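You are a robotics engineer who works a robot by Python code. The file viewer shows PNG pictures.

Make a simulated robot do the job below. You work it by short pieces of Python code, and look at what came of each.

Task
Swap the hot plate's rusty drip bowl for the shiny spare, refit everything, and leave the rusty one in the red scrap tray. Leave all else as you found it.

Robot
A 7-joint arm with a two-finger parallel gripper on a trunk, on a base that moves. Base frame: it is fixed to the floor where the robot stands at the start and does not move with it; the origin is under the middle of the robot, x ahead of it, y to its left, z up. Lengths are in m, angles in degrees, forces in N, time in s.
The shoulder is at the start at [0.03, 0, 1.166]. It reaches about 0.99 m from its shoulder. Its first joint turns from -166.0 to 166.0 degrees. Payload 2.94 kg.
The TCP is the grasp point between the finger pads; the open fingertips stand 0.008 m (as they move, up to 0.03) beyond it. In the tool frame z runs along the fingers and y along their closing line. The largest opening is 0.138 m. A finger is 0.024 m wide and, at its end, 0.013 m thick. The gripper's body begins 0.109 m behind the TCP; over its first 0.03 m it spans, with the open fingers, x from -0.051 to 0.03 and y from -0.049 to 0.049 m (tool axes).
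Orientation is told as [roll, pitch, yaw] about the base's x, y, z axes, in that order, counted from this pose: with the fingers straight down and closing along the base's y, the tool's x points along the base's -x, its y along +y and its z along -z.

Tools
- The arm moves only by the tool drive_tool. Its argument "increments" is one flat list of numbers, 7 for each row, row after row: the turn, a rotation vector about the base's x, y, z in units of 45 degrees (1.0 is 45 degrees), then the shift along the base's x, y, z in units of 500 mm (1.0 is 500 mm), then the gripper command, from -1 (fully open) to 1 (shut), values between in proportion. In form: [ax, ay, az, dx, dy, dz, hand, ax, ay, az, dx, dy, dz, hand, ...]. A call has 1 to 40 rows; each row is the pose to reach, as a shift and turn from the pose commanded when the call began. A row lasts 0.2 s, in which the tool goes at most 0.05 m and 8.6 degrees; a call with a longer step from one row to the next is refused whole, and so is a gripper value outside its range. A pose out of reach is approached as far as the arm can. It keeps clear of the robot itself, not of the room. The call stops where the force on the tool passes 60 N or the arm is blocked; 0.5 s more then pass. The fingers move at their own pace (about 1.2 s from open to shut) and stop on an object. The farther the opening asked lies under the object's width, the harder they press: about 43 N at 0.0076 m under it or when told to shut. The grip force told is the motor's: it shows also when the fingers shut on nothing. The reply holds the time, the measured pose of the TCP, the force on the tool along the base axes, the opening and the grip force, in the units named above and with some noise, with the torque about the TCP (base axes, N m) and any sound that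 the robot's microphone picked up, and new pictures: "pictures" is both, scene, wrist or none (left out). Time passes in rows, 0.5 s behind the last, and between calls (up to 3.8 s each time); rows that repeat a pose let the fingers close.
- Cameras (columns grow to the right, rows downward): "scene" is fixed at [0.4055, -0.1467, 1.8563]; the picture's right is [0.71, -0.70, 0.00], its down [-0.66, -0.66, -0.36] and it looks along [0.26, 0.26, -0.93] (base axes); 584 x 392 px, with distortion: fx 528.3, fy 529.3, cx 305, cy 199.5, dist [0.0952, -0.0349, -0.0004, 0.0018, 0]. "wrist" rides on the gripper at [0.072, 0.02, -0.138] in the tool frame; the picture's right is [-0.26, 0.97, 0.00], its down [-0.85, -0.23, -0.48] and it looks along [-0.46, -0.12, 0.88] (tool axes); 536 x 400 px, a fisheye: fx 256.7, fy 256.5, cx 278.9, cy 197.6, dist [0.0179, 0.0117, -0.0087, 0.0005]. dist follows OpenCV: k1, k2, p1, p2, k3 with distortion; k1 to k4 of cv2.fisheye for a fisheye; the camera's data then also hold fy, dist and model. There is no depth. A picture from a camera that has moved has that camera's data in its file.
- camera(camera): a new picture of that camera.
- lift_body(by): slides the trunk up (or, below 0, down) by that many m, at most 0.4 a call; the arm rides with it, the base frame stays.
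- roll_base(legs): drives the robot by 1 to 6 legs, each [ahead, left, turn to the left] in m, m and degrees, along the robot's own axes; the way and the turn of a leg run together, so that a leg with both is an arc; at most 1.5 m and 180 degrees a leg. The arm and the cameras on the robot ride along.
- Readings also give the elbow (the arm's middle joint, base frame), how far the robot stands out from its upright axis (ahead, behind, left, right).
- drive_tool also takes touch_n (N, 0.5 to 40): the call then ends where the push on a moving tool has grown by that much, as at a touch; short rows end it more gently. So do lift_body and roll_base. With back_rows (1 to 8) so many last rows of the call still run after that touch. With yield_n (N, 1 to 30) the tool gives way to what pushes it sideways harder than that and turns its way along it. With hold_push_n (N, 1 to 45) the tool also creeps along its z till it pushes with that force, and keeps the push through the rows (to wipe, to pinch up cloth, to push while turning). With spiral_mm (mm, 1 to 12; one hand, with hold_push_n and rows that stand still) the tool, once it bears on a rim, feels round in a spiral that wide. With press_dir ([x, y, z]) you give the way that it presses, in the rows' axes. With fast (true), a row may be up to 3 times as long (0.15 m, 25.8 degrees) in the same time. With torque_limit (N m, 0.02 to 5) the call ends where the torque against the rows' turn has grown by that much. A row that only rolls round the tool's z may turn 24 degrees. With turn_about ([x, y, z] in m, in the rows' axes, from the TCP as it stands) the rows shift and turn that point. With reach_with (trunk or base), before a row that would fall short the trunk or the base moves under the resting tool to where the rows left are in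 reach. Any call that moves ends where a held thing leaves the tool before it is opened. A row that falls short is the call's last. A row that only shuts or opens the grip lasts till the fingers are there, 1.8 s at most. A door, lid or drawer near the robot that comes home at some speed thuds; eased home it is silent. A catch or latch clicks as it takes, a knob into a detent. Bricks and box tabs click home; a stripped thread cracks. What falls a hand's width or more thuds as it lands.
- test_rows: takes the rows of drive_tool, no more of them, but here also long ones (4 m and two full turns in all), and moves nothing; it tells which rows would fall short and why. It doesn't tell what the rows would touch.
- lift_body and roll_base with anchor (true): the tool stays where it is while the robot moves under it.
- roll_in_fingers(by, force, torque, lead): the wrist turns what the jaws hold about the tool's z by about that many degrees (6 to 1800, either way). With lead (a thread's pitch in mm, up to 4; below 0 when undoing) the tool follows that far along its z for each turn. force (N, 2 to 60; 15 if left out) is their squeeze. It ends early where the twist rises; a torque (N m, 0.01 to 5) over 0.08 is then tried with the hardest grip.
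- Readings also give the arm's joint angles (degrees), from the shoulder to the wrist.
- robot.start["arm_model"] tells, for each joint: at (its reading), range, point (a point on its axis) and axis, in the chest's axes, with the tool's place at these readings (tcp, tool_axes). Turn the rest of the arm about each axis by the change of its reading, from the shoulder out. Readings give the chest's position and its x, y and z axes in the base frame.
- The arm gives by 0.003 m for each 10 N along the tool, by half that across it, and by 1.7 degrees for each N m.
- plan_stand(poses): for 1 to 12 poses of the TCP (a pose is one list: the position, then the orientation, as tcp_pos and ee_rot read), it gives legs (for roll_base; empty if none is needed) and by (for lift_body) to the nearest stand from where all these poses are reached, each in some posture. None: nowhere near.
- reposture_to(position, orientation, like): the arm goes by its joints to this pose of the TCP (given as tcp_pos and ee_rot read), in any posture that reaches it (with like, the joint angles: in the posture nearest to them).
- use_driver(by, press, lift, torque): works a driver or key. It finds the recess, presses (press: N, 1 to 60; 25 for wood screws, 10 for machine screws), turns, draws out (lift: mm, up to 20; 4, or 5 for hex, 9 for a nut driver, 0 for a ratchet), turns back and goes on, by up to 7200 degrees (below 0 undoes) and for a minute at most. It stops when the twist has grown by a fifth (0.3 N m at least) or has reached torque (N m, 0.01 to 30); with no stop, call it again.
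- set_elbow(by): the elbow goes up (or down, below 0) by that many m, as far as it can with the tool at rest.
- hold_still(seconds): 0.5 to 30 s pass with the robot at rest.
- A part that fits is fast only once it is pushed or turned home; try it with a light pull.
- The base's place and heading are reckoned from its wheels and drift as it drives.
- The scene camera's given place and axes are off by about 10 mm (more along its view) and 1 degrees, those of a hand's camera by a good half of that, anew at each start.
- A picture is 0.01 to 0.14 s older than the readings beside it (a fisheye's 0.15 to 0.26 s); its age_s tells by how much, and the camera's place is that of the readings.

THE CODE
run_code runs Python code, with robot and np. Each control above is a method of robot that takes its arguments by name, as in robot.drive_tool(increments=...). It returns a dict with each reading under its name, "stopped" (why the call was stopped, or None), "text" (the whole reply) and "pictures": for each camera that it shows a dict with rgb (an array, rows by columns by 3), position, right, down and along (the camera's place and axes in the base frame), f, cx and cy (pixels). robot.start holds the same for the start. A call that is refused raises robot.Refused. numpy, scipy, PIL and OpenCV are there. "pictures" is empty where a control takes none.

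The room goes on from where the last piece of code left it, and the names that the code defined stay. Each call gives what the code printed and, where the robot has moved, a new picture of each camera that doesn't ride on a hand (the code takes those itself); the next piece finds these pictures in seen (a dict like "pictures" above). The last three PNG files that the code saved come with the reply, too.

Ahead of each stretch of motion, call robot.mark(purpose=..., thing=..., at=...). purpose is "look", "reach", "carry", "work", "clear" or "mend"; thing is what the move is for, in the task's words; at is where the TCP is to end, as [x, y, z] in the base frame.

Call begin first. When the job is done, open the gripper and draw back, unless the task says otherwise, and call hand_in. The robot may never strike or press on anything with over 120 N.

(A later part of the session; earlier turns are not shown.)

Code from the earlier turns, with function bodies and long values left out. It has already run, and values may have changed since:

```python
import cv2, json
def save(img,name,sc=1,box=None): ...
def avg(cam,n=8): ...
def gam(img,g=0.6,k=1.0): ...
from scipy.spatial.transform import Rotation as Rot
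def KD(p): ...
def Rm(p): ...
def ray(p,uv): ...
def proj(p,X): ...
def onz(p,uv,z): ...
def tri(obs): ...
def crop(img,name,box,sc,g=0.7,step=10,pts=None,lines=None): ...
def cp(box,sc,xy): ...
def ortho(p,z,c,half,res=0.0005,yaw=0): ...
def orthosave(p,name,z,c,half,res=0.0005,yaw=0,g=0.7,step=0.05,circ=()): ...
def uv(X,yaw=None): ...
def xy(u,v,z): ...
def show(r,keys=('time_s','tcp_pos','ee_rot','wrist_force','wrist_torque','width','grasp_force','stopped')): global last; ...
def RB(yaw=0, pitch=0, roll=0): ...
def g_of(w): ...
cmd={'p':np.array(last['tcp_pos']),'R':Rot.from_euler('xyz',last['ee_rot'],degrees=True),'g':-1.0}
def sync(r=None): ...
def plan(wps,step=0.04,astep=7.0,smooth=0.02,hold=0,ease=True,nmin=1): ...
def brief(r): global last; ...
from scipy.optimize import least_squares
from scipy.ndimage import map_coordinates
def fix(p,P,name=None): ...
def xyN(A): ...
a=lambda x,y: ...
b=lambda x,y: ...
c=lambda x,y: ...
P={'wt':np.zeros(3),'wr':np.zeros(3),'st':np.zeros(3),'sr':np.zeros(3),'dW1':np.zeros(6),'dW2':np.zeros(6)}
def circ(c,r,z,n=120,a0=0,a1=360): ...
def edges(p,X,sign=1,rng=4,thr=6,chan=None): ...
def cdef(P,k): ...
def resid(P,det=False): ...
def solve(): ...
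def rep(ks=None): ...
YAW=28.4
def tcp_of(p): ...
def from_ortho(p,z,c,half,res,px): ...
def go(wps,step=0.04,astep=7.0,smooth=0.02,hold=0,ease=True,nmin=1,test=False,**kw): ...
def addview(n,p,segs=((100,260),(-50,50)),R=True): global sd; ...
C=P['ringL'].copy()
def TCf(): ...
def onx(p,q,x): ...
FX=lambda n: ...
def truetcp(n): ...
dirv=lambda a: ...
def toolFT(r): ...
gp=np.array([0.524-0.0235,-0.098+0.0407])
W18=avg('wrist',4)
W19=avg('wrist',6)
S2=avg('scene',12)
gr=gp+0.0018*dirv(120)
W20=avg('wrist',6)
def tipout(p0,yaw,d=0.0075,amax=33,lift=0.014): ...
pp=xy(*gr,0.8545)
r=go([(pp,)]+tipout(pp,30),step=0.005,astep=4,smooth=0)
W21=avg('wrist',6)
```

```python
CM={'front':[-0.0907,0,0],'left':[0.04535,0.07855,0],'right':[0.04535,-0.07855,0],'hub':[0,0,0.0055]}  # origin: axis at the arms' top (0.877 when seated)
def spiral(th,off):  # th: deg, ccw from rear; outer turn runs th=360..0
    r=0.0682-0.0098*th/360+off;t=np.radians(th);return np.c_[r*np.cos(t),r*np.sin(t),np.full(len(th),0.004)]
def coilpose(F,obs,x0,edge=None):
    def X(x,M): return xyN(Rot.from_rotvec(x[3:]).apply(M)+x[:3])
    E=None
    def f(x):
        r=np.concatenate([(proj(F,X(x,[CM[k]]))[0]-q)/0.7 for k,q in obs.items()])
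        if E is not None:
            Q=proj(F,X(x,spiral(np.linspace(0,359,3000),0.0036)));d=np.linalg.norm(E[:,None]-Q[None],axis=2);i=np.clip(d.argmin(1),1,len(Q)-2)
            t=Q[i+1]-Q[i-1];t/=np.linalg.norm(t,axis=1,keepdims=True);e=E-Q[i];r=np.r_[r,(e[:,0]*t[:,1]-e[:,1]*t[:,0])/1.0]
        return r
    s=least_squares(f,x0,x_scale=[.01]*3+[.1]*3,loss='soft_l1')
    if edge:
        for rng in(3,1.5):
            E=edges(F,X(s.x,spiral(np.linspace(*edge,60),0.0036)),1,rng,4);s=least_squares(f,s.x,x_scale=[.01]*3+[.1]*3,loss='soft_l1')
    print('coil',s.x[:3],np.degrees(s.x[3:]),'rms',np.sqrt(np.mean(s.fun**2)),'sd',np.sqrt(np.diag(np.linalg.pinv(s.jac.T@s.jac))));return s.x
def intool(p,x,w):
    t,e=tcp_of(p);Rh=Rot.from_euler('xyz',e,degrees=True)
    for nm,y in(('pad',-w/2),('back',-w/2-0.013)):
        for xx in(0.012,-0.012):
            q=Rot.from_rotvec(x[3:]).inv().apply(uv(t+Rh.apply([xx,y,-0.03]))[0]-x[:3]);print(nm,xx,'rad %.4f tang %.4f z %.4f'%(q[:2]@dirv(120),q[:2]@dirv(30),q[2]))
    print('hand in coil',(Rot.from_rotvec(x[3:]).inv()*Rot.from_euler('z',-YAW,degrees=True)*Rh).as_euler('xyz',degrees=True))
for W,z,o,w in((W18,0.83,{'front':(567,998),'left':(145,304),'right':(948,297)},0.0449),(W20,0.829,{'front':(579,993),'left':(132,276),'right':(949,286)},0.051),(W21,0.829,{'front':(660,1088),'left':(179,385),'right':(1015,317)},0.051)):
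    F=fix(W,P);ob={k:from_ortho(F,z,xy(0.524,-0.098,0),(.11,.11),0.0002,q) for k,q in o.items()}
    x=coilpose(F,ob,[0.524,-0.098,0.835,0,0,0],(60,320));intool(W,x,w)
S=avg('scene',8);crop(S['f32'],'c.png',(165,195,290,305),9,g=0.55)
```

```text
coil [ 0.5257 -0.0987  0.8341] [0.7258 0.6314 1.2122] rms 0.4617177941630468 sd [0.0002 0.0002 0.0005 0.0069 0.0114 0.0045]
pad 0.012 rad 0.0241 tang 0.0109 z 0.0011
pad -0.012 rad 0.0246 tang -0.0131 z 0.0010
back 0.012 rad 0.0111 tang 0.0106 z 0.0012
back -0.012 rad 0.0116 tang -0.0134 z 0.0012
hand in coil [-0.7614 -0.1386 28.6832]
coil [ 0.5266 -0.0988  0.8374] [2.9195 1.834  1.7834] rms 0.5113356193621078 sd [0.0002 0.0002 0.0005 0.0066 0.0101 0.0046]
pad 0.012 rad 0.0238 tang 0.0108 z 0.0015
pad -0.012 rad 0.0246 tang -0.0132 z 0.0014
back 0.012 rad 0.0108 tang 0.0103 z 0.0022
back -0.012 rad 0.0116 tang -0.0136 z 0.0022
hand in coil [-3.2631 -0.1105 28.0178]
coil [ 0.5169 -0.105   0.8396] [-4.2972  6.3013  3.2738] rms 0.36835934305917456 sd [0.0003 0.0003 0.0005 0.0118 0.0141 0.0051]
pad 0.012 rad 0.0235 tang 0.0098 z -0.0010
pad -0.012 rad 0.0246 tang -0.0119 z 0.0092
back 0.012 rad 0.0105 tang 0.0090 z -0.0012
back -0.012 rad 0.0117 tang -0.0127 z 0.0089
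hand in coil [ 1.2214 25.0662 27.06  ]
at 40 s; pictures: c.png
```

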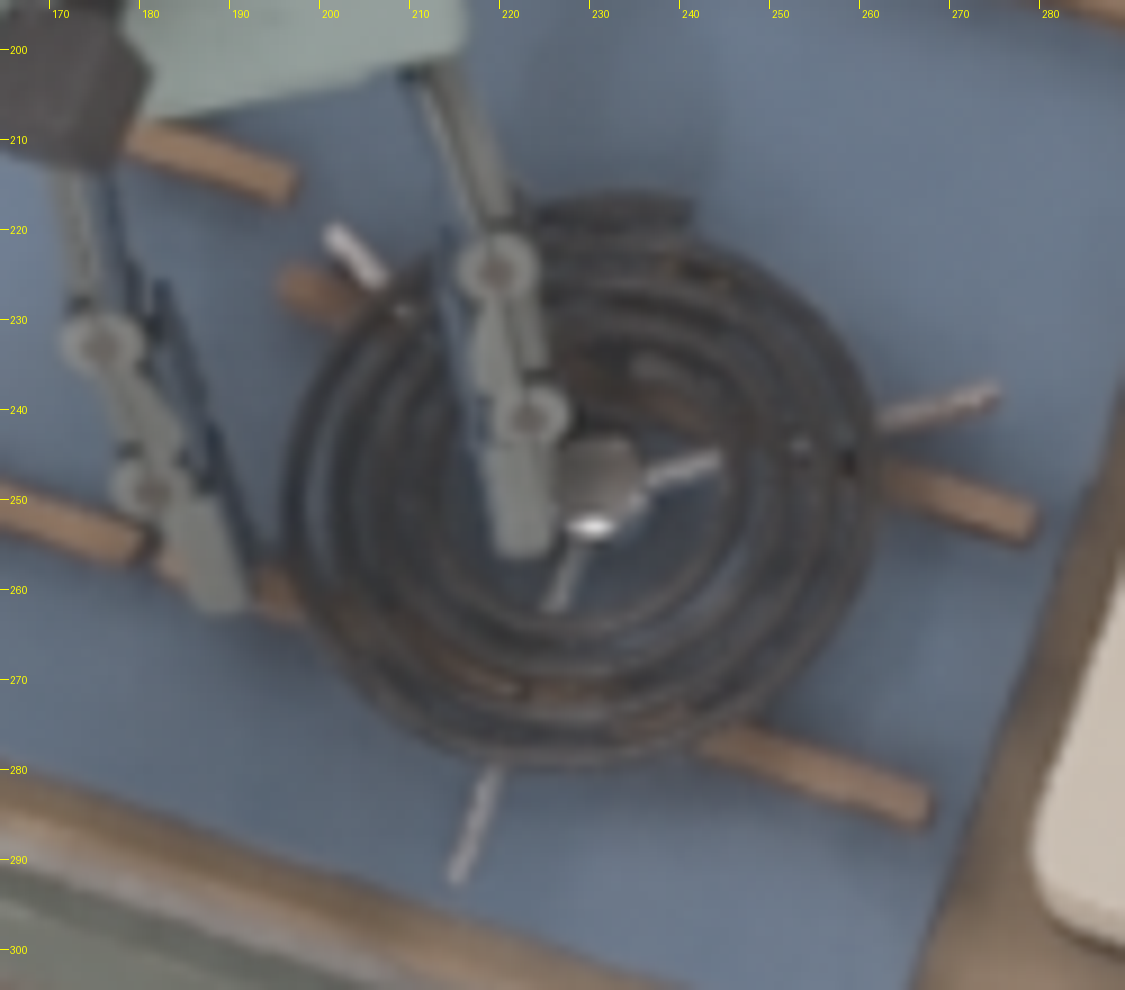

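```python
R0_=cmd['R'];piv_t=np.array([0.012,-0.0255,-0.030+0.009])
piv=cmd['p']+R0_.apply(piv_t)+xy(*(0.009*dirv(30)),-0.0160)
wps=[]
for s in np.linspace(0,1,6):
    R=Rot.from_rotvec(np.radians(-5*s)*xy(*dirv(30),0))*RB(30,33+22*s);wps.append((piv-R.apply(piv_t)+[0,0,0.001*s],R))
wps.append((wps[-1][0]+xy(*(-0.004*dirv(30)),0.014),R))
go(wps,step=0.005,astep=4,smooth=0,test=True)
r=go(wps,step=0.005,astep=4,smooth=0);toolFT(r)
W22=avg('wrist',6)
save(gam(W22['f32'],0.6),'a.png',2.5)
orthosave(fix(W22,P),'b.png',0.829,xy(0.524,-0.098,0),(0.11,0.11),0.0002,yaw=YAW,g=0.5,step=0.01)
S=avg('scene',8);crop(S['f32'],'c.png',(165,195,290,305),9,g=0.55)
```

```text
14 every row is in reach
t 42.8 uvz [ 0.5157 -0.0445  0.8648] rot [-8.7, 54.6, 51.4] F(uvz) [-0.6 -0.6 -0.4] T [-0.01  0.02 -0.03] w 0.051 gf 0.1
    joint angles: [-11.8, 65.6, -7.1, 79.1, -17.6, 85.8, -13.9] | joints allow a turn about the tool's z of: [240.0, -180.0]
    cmd [ 0.5156 -0.0444  0.8646]
tool F [ 0.1445 -0.1264  0.9237] T [-0.0218  0.0248  0.0176]
at 43 s; pictures: scene, a.png, b.png, c.png
```

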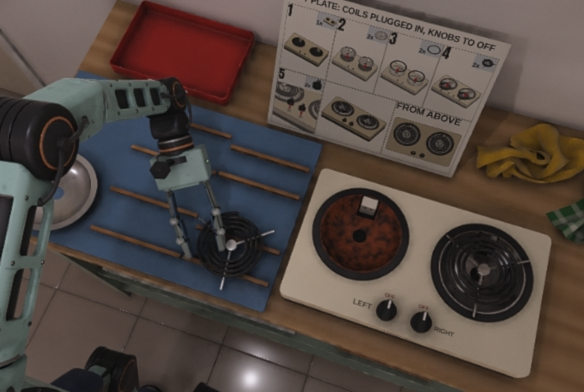

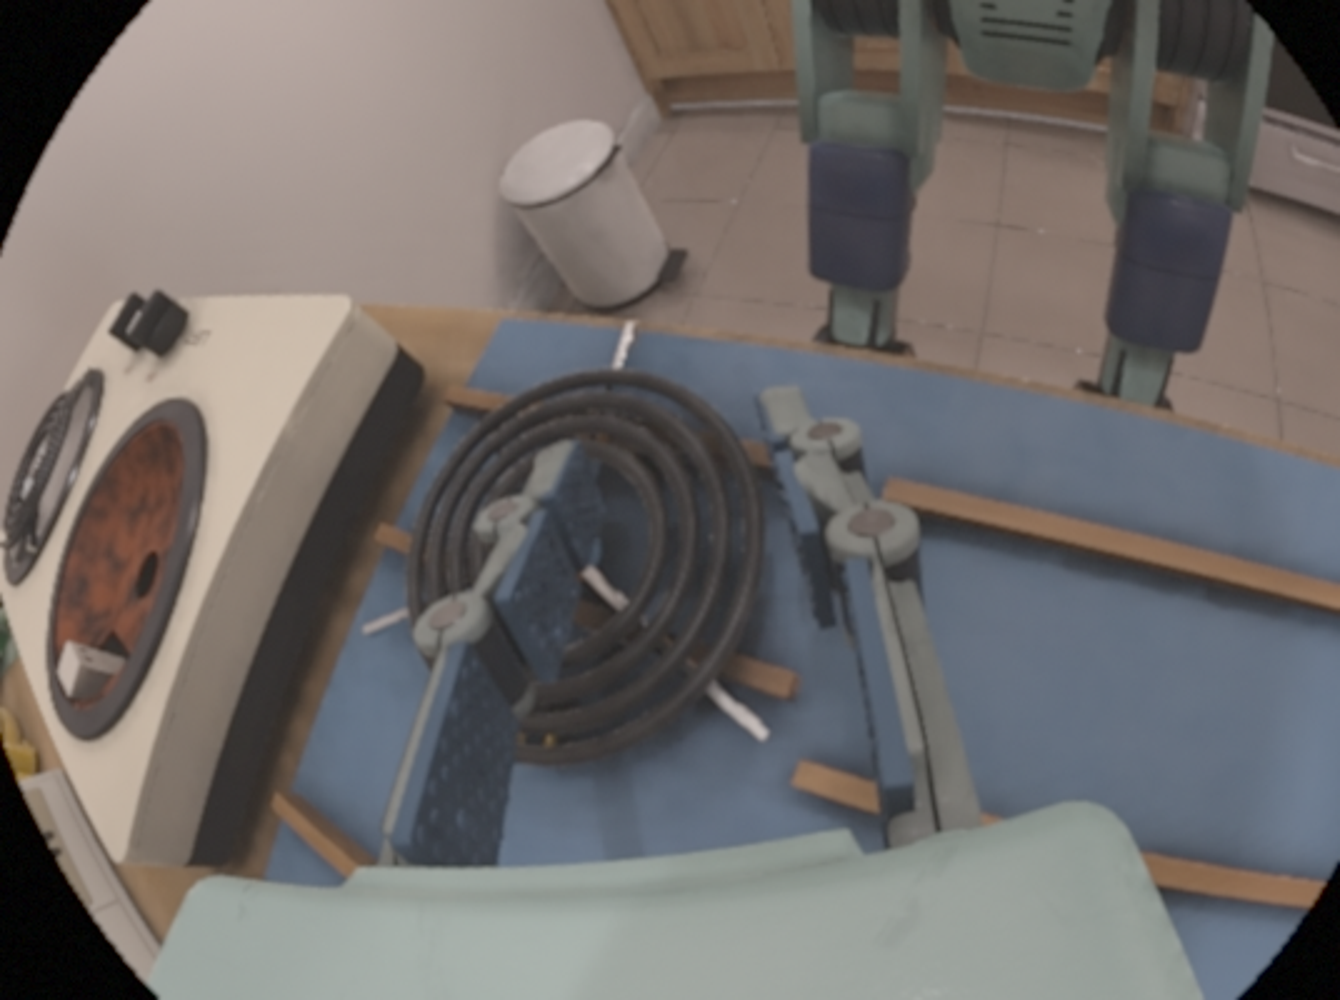

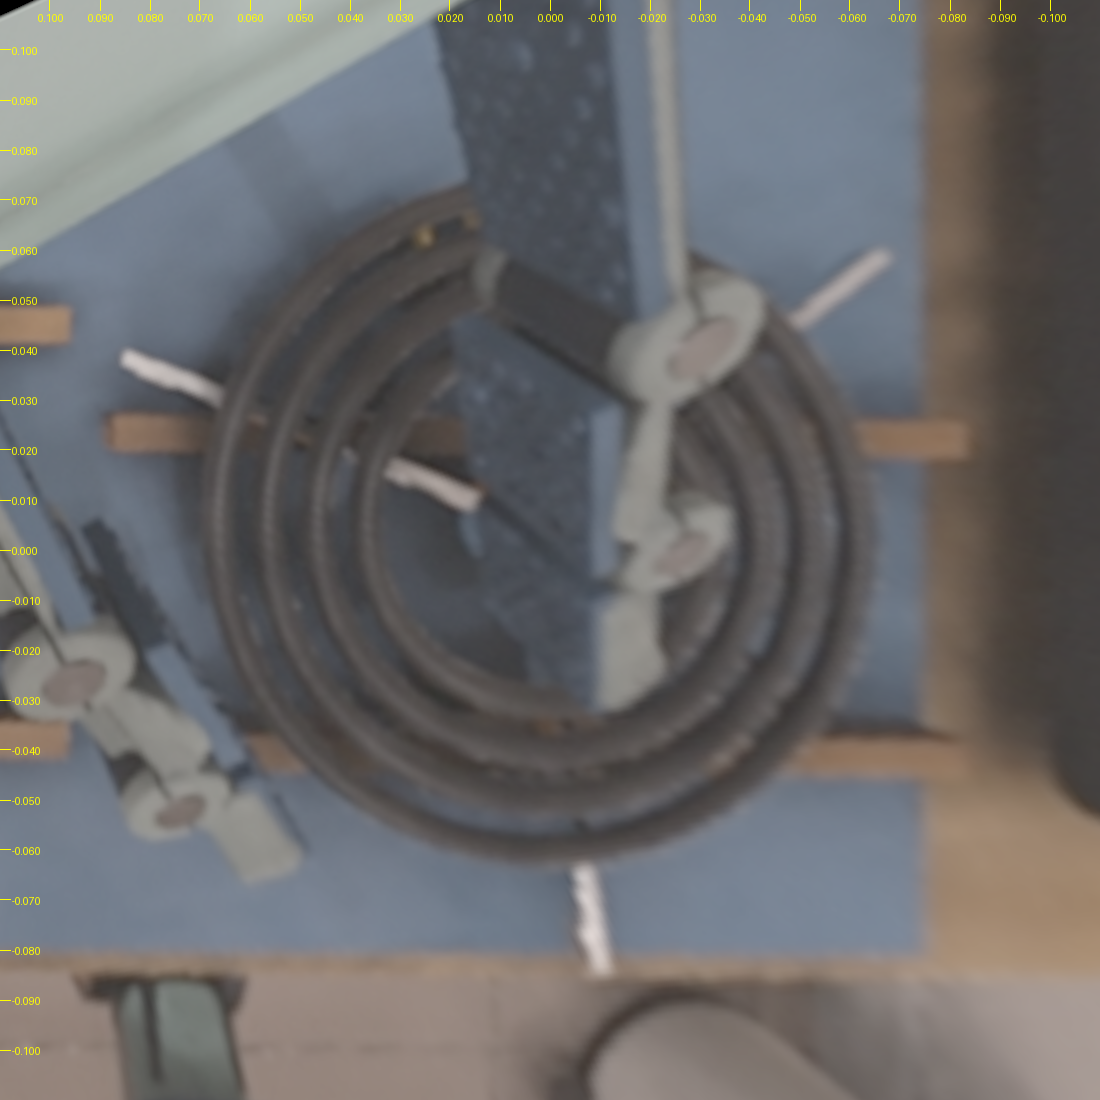

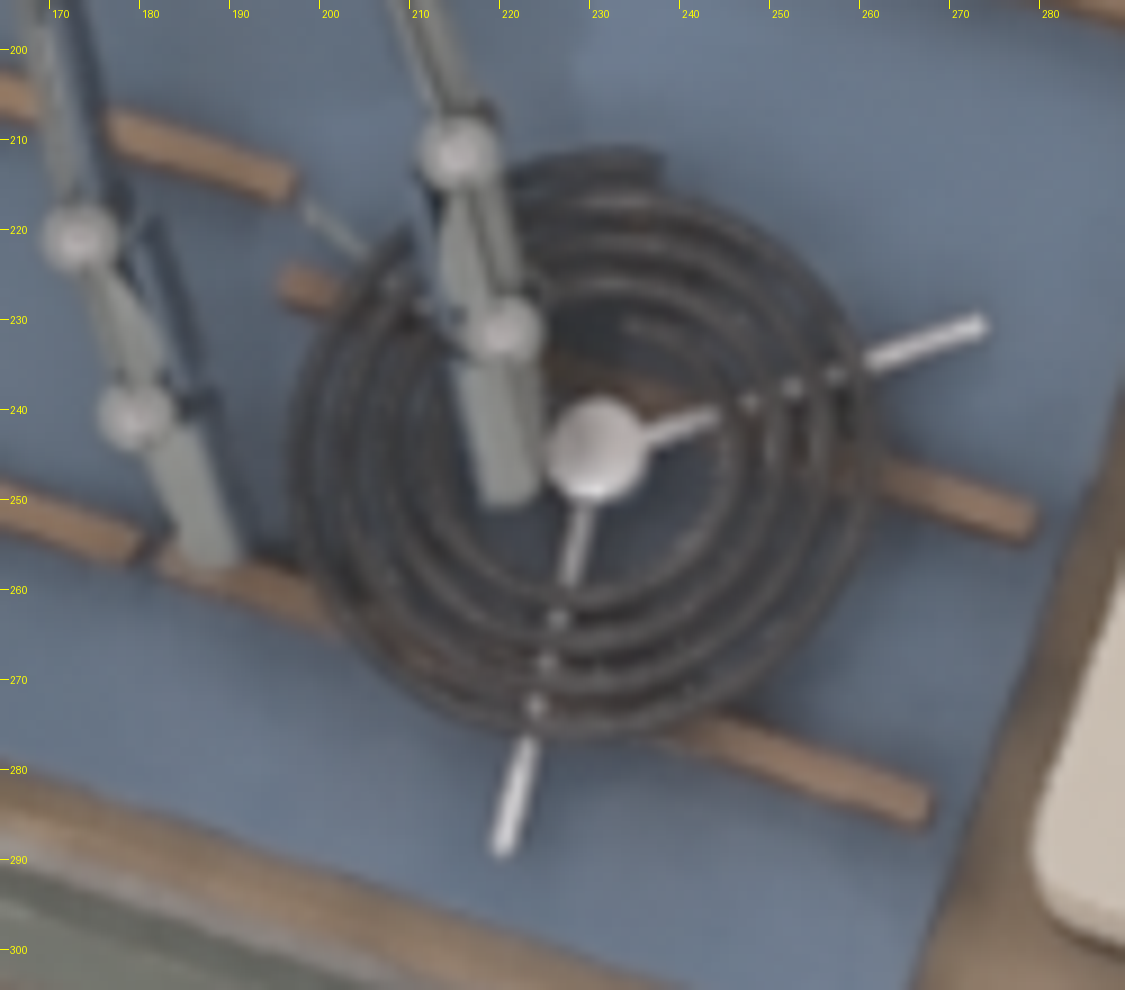

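```python
C=P['ringL'].copy();gring=C+0.0865*dirv(120)
robot.mark(purpose='reach',thing='left trim ring',at=xy(*gring,0.9).tolist())
r=go([(xy(0.52,-0.075,0.925),RB(30,38),g_of(0.051)),(xy(0.565,-0.21,0.95),RB(30,5),g_of(0.03)),(xy(*gring,0.913),RB(30),g_of(0.03))],step=0.035,astep=7,smooth=0.02)
W23=avg('wrist',8)
addview('W23',W23,segs=((20,100),(140,330)));print(truetcp('W23'),P['ringL'],P['zr'],P['rr'])
save(gam(W23['f32'],0.6),'a.png',2.5)
orthosave(FX('W23'),'b.png',0.871,xy(*C,0),(0.105,0.105),0.00018,yaw=YAW,g=0.5,step=0.01)
```

```text
t 45.7 uvz [ 0.58   -0.2597  0.9141] rot [0.0, 0.2, 58.4] F(uvz) [ 0.  -0.4  0.1] T [-0.01 -0.03 -0.03] w 0.0292 gf 0.0
    joint angles: [32.3, 41.4, 2.5, 94.7, -2.5, 44.0, -60.6] | joints allow a turn about the tool's z of: [280.0, -150.0]
    cmd [ 0.5791 -0.2581  0.913 ]
[ 0.5796 -0.2597  0.9134] [ 0.6224 -0.3332] [0.8676] [0.0942]
at 46 s; pictures: scene, a.png, b.png
```

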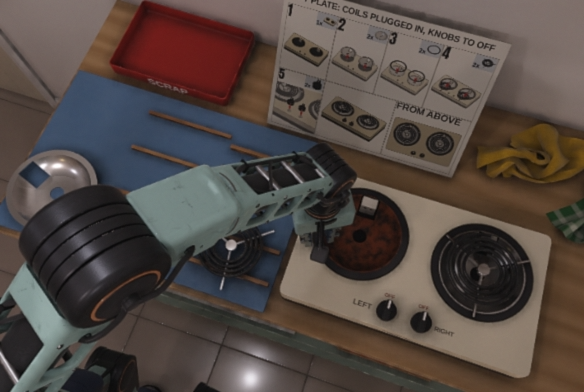

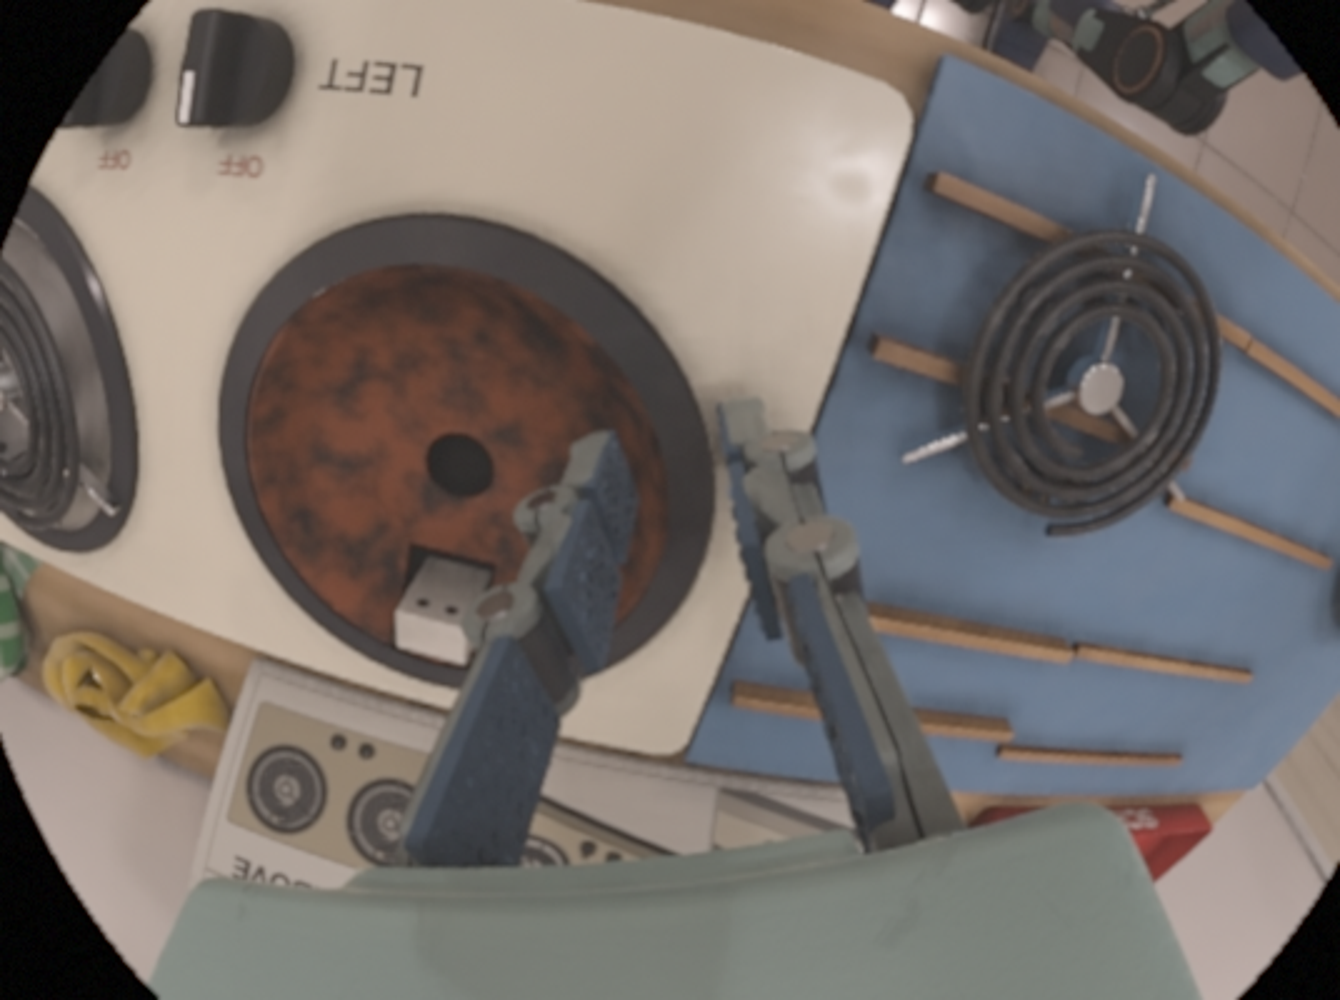

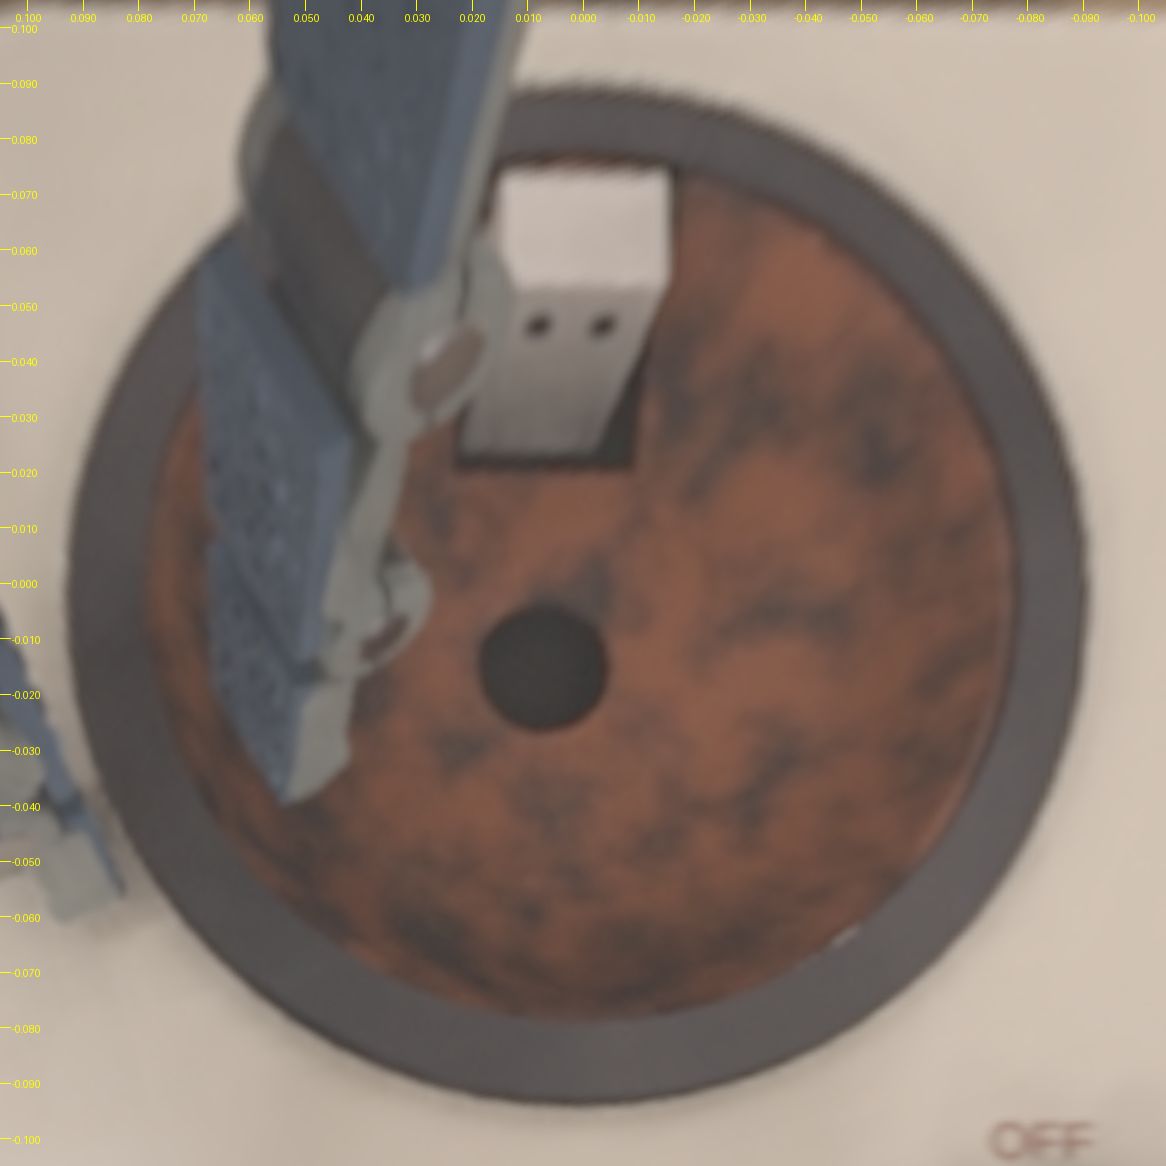

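```python
r=go([(xy(*gring,0.8945),)],step=0.002,ease=False,touch_n=3);toolFT(r)
W24=avg('wrist',8)
addview('W24',W24,segs=((20,100),(140,330)));print(truetcp('W24'),P['ringL'],P['zr'],P['rr'])
def fitcirc(obs,x0,fixed={}):
    x0=np.array(x0,float)
    for rng in(3,1.5):
        EE=[(F,np.concatenate([edges(F,circ(x0[:2],x0[3],x0[2],max(int((b-a)/3),5),a,b),sg,rng,thr,ch) for a,b in segs])) for F,segs,sg,thr,ch in obs]
        def f(x):
            r=[]
            for F,E in EE:
                X=onz(F,E,x[2]);r.append((np.linalg.norm(uv(X)[:,:2]-x[:2],axis=1)-x[3])/np.linalg.norm(X-F['position'],axis=1)*F['f']/0.5)
            return np.r_[np.concatenate(r),[(x[i]-v)*1e5 for i,v in fixed.items()]]
        s=least_squares(f,x0,x_scale=0.01,loss='soft_l1');x0=s.x
    print('circle',x0,'n',[len(E) for F,E in EE],'rms px',np.sqrt(np.mean(s.fun**2))*0.5);return x0
fitcirc([(FX(n),((60,100),(140,335)),-1,2,(1,0,-1)) for n in('W23','W24')]+[(fix(S2,P),((20,340),),-1,2,(1,0,-1))],[*C,0.871,0.078])
crop(W24['f32'],'a.png',(170,80,330,290),5.5,g=0.5)
```

```text
t 48.1 uvz [ 0.5787 -0.2577  0.8993] rot [0.0, 0.2, 58.4] F(uvz) [-0.3  0.1  0.2] T [-0.01 -0.02  0.01] w 0.0292 gf 0.1
    joint angles: [32.3, 42.8, 2.5, 94.9, -2.6, 42.5, -60.4] | joints allow a turn about the tool's z of: [280.0, -150.0] | stopped in row 9: the force on the tool changed by as much as was asked; the commanded pose now lies on the row's line, as far along as the tool got
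    cmd [ 0.5791 -0.2581  0.8993]
tool F [ 0.2431  0.2031 -0.1992] T [ 0.0171 -0.0105 -0.0099]
[ 0.5796 -0.2589  0.8991] [ 0.6224 -0.3331] [0.8677] [0.0941]
circle [ 0.6229 -0.3333  0.8678  0.0792] n [73, 75, 106] rms px 0.520111032531854
at 48 s; pictures: scene, a.png
```

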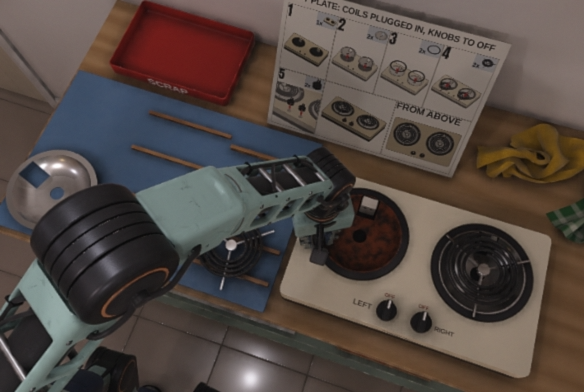

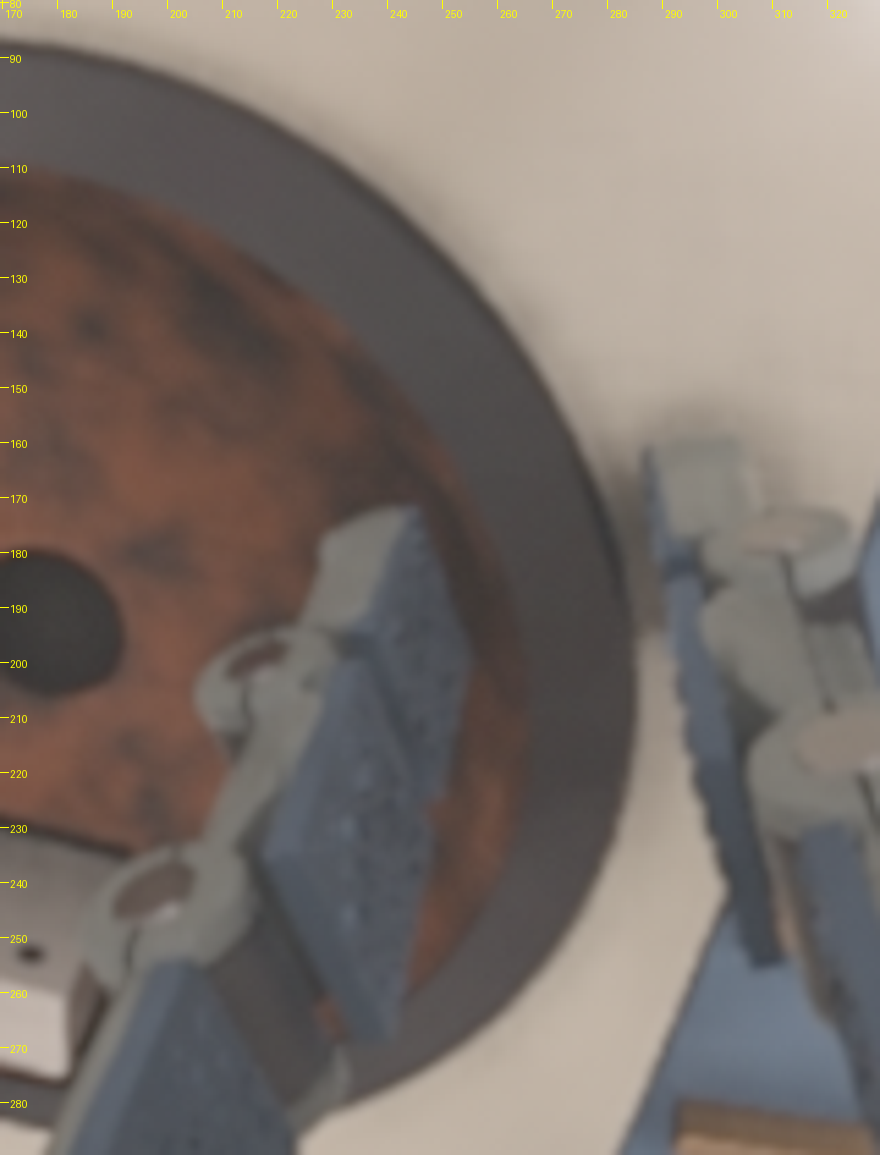

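```python
r=go([(None,None,g_of(0.011))],ease=False);toolFT(r)
W25=avg('wrist',8);G_ring=cmd['p'].copy()
crop(W25['f32'],'a.png',(70,60,330,300),4.5,g=0.5)
```

```text
t 48.6 uvz [ 0.5802 -0.2578  0.9013] rot [0.0, 0.1, 58.4] F(uvz) [ 1.  -0.7  2.5] T [ 0.02 -0.01  0.01] w 0.0142 gf 10.4
    mean force: [0.23, 0.0, 0.81] | joint angles: [32.3, 42.7, 2.5, 94.8, -2.6, 42.6, -60.4] | joints allow a turn about the tool's z of: [280.0, -150.0]
    cmd [ 0.5791 -0.2581  0.8993]
tool F [-0.1191 -0.1959 -0.8102] T [-0.0105 -0.017  -0.01  ]
at 49 s; pictures: scene, a.png
```

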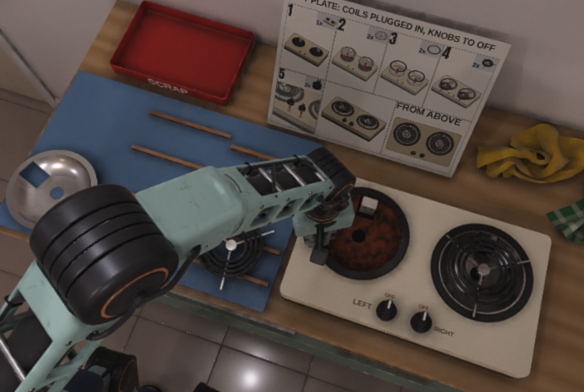

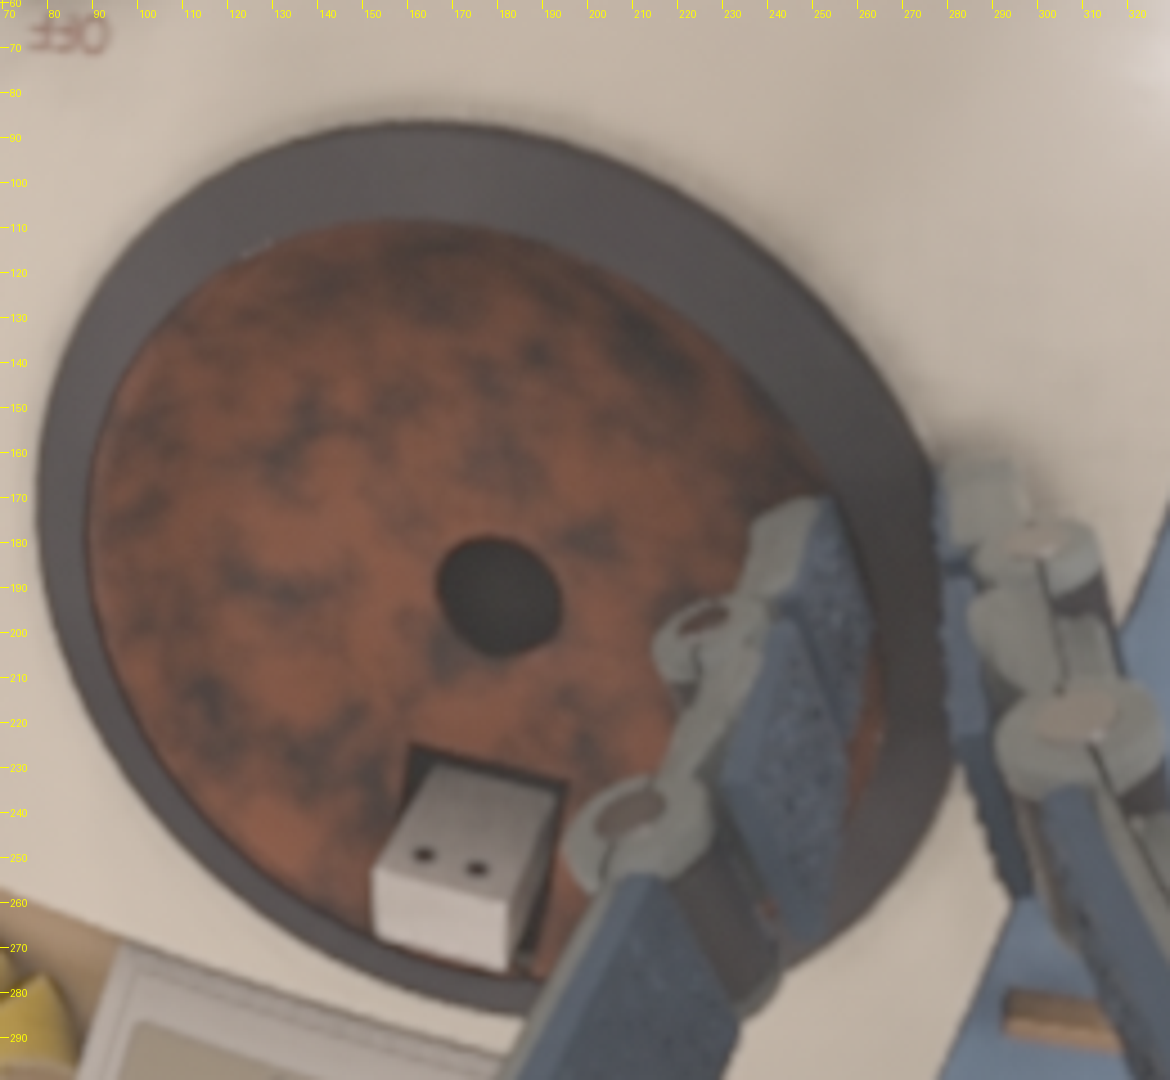

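```python
RC=np.array([0.523,0.098]);gpr=RC+0.0865*dirv(120)
robot.mark(purpose='carry',thing='left trim ring, to the rails on the mat',at=xy(*gpr,0.846).tolist())
r=go([(cmd['p']+[0,0,0.024],)],step=0.007);toolFT(r)
W26=avg('wrist',8)
crop(W26['f32'],'a.png',(70,60,330,300),4.5,g=0.5)
```

```text
t 49.6 uvz [ 0.5794 -0.258   0.9162] rot [0.0, 0.1, 58.4] F(uvz) [ 0.2 -0.5  0.6] T [ 0.03 -0.01  0.  ] w 0.0103 gf 0.0
    joint angles: [32.4, 41.0, 2.6, 95.0, -2.5, 44.1, -60.5] | joints allow a turn about the tool's z of: [280.0, -150.0] | stopped in row 4: the held thing left the tool; the commanded pose is now the measured one
    cmd [ 0.5791 -0.2581  0.9162]
tool F [ 0.047  -0.4979 -0.5999] T [-0.0242 -0.0203 -0.    ]
at 50 s; pictures: scene, a.png
```

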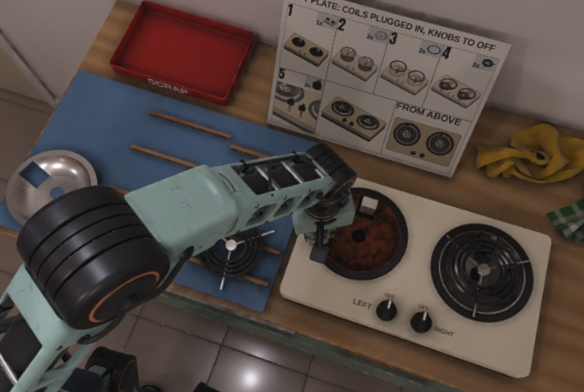

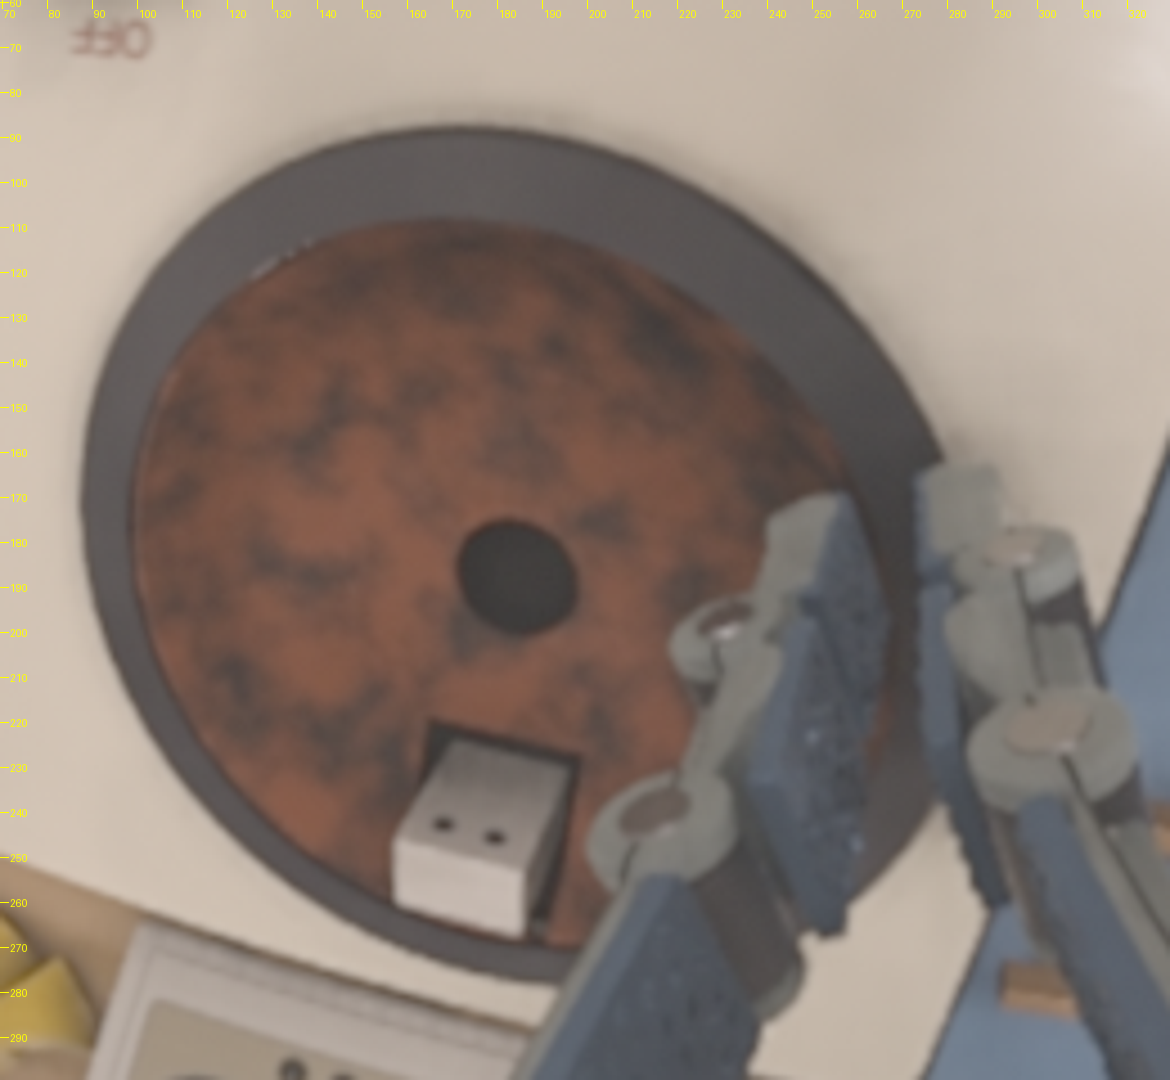

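```python
def align(p,ref,rois,z=0.867):
    # small pose correction of picture p so that the plate's top (letters, edges) matches the reference view
    F0=fix(p,P);pts=np.concatenate([np.stack(np.meshgrid(np.arange(a,b,0.001),np.arange(c,d,0.001),[z]),-1).reshape(-1,3) for a,b,c,d in rois]);X=xyN(pts)
    def feat(q):
        g=np.log(q['f32'].mean(2)+8);return cv2.GaussianBlur(g,(0,0),1.2)-cv2.GaussianBlur(g,(0,0),6)
    A,B=feat(ref),feat(p);q=proj(ref,X);ok=(q[:,0]>3)&(q[:,0]<532)&(q[:,1]>3)&(q[:,1]<396);q2=proj(F0,X);ok&=(q2[:,0]>3)&(q2[:,0]<532)&(q2[:,1]>3)&(q2[:,1]<396)
    X=X[ok];a=map_coordinates(A,q[ok].T[::-1],order=1)
    def mk(x):
        F=dict(F0);R=Rm(F0)@Rot.from_rotvec(x[3:]).as_matrix().T;F.update(position=F0['position']+x[:3],right=R[0],down=R[1],along=R[2]);return F
    f=lambda x:np.r_[(map_coordinates(B,proj(mk(x),X).T[::-1],order=1)-a)/0.1,x[:3]/0.001,x[3:]/0.002]
    s=least_squares(f,np.zeros(6)+1e-4,x_scale=0.001,diff_step=None,loss='soft_l1');F=mk(s.x)
    t,e=tcp_of(p);F['tcp']=uv(t+s.x[:3]+np.cross(s.x[3:],t-p['position']))[0];print('align',s.x,'tcp',F['tcp']);return F
ROI=[(0.49,0.525,-0.39,-0.352),(0.515,0.54,-0.43,-0.395),(0.56,0.68,-0.50,-0.465),(0.465,0.54,-0.232,-0.212),(0.455,0.475,-0.32,-0.23),(0.72,0.74,-0.48,-0.37),(0.72,0.74,-0.27,-0.22)]
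F24=align(W24,FX('W23'),ROI);F25=align(W25,FX('W23'),ROI);F26=align(W26,FX('W23'),ROI)
for F in(F24,F25,F26):
    fitcirc([(F,((20,100),(140,330)),1,6,None)],[*C,0.8677,0.0941],{2:0.8677})
    fitcirc([(F,((0,360),),1,2,(1,0,-1))],[*C,0.84,0.0135],{2:0.84})
orthosave(F26,'b.png',0.869,xy(*C,0),(0.125,0.125),0.0002,yaw=YAW,g=0.5,step=0.01)
```

```text
align [-0.0001 -0.0013 -0.0006  0.0065  0.0005 -0.0016] tcp [ 0.5795 -0.2594  0.8997]
align [ 0.0003 -0.0014 -0.0004  0.0033  0.     -0.0019] tcp [ 0.5798 -0.2598  0.9   ]
align [ 0.0006 -0.0006 -0.0029  0.0035  0.0021 -0.0015] tcp [ 0.5782 -0.2596  0.9122]
circle [ 0.6227 -0.3334  0.8677  0.0944] n [83] rms px 0.21508464650337245
circle [ 0.6255 -0.335   0.84    0.0141] n [120] rms px 0.39081835023018113
circle [ 0.6228 -0.3336  0.8677  0.0944] n [76] rms px 0.13286292149812517
circle [ 0.6247 -0.3333  0.84    0.0141] n [116] rms px 0.4764455129516874
circle [ 0.6226 -0.3312  0.8677  0.0942] n [72] rms px 0.17593755550368598
circle [ 0.6249 -0.3331  0.84    0.0141] n [120] rms px 0.38128553348115374
at 50 s; pictures: b.png
```

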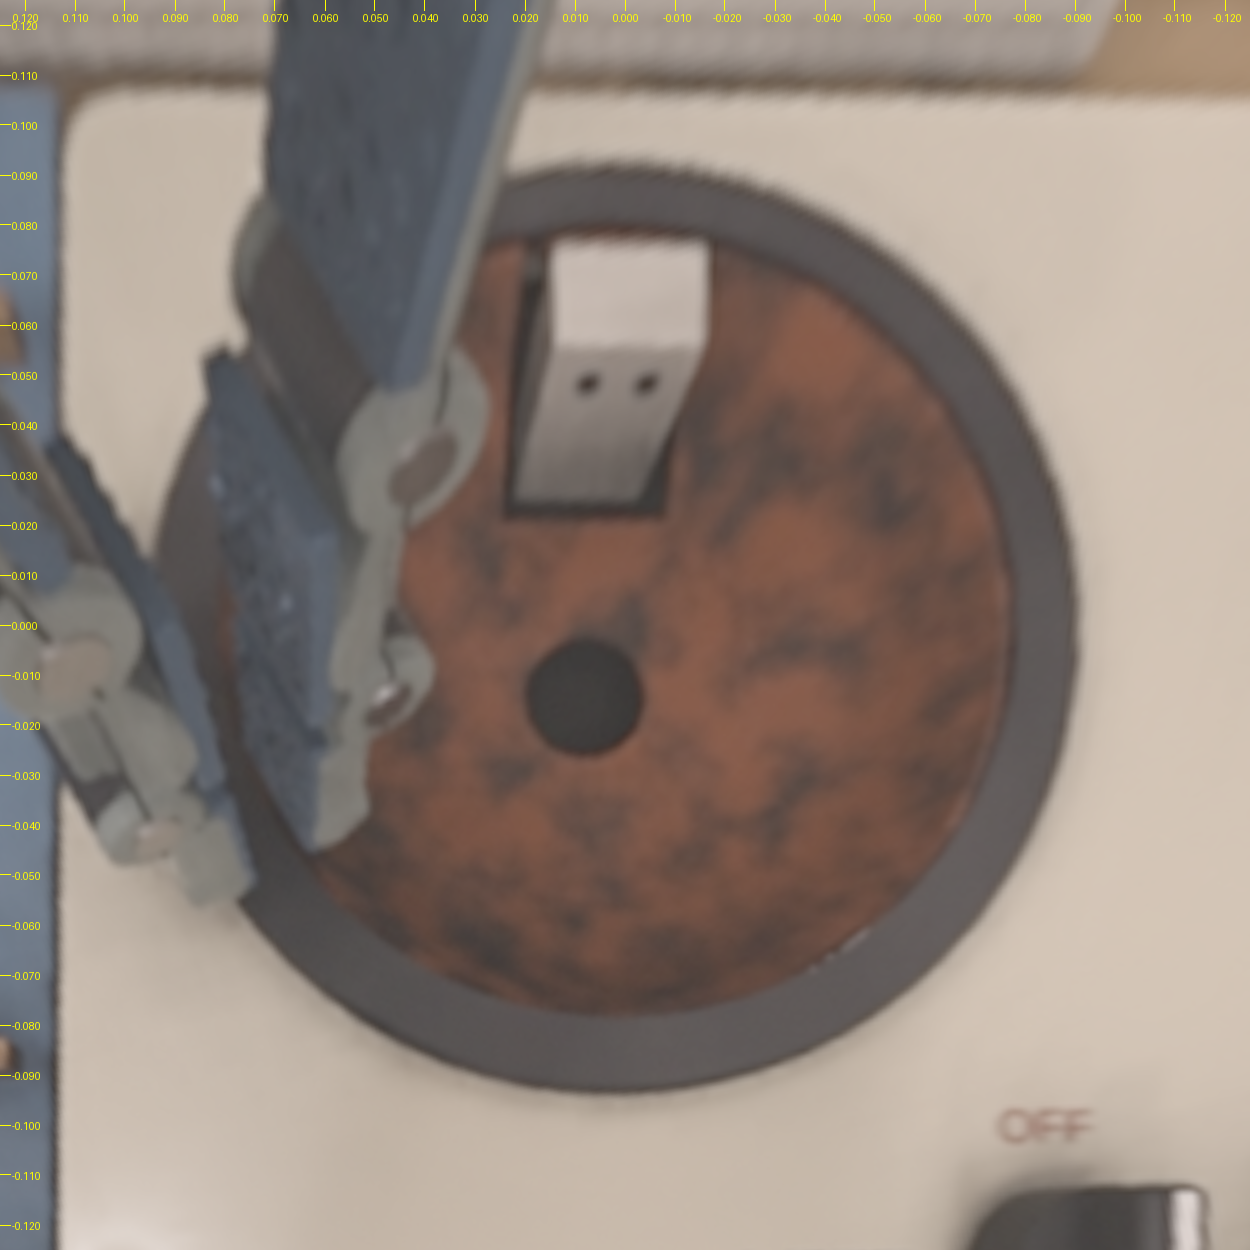

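```python
gring2=gring+0.001*dirv(30)
robot.mark(purpose='mend',thing='left trim ring',at=xy(*gring2,0.896).tolist())
r=go([(xy(*gring2,0.909),None,g_of(0.026)),(xy(*gring2,0.8958),)],step=0.004,smooth=0,hold=2);toolFT(r)
r=go([(None,None,g_of(0.0075))],ease=False,hold=1);toolFT(r)
W27=avg('wrist',8);G_ring=cmd['p'].copy()
crop(W27['f32'],'a.png',(70,60,330,300),4.5,g=0.5)
F=align(W27,FX('W23'),ROI);fitcirc([(F,((20,100),(140,330)),1,6,None)],[*C,0.8677,0.0941],{2:0.8677});fitcirc([(F,((0,360),),1,2,(1,0,-1))],[*C,0.84,0.0135],{2:0.84})
```

```text
t 51.4 uvz [ 0.579  -0.257   0.8989] rot [0.2, 0.0, 58.5] F(uvz) [-0.6  0.4  8.1] T [0.18 0.14 0.03] w 0.0263 gf 0.0
    mean force: [-0.76, -0.08, 9.1] | joint angles: [32.3, 43.0, 2.6, 94.5, -2.6, 42.7, -60.4] | joints allow a turn about the tool's z of: [280.0, -150.0]
    cmd [ 0.58   -0.2576  0.8958]
tool F [ 0.4653  0.638  -9.0978] T [-0.2261  0.0331 -0.0299]
t 52.8 uvz [ 0.5793 -0.2587  0.8999] rot [0.1, -0.4, 58.4] F(uvz) [-0.6 -0.6 11. ] T [0.11 0.03 0.03] w 0.0141 gf 25.6
    mean force: [-0.23, -0.49, 10.24] | joint angles: [32.7, 42.9, 2.9, 94.7, -2.4, 42.5, -60.7] | joints allow a turn about the tool's z of: [280.0, -150.0]
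    cmd [ 0.58   -0.2576  0.8958]
tool F [  0.4664  -0.043  -10.2436] T [-0.1103 -0.0262 -0.0293]
align [ 0.0002 -0.0015 -0.0006  0.0043  0.0026 -0.0008] tcp [ 0.5803 -0.2598  0.9005]
circle [ 0.6262 -0.3349  0.8677  0.0962] n [47] rms px 0.6054425667843061
circle [ 0.6255 -0.3338  0.84    0.0141] n [119] rms px 0.4140193606121292
at 53 s; pictures: scene, a.png
```

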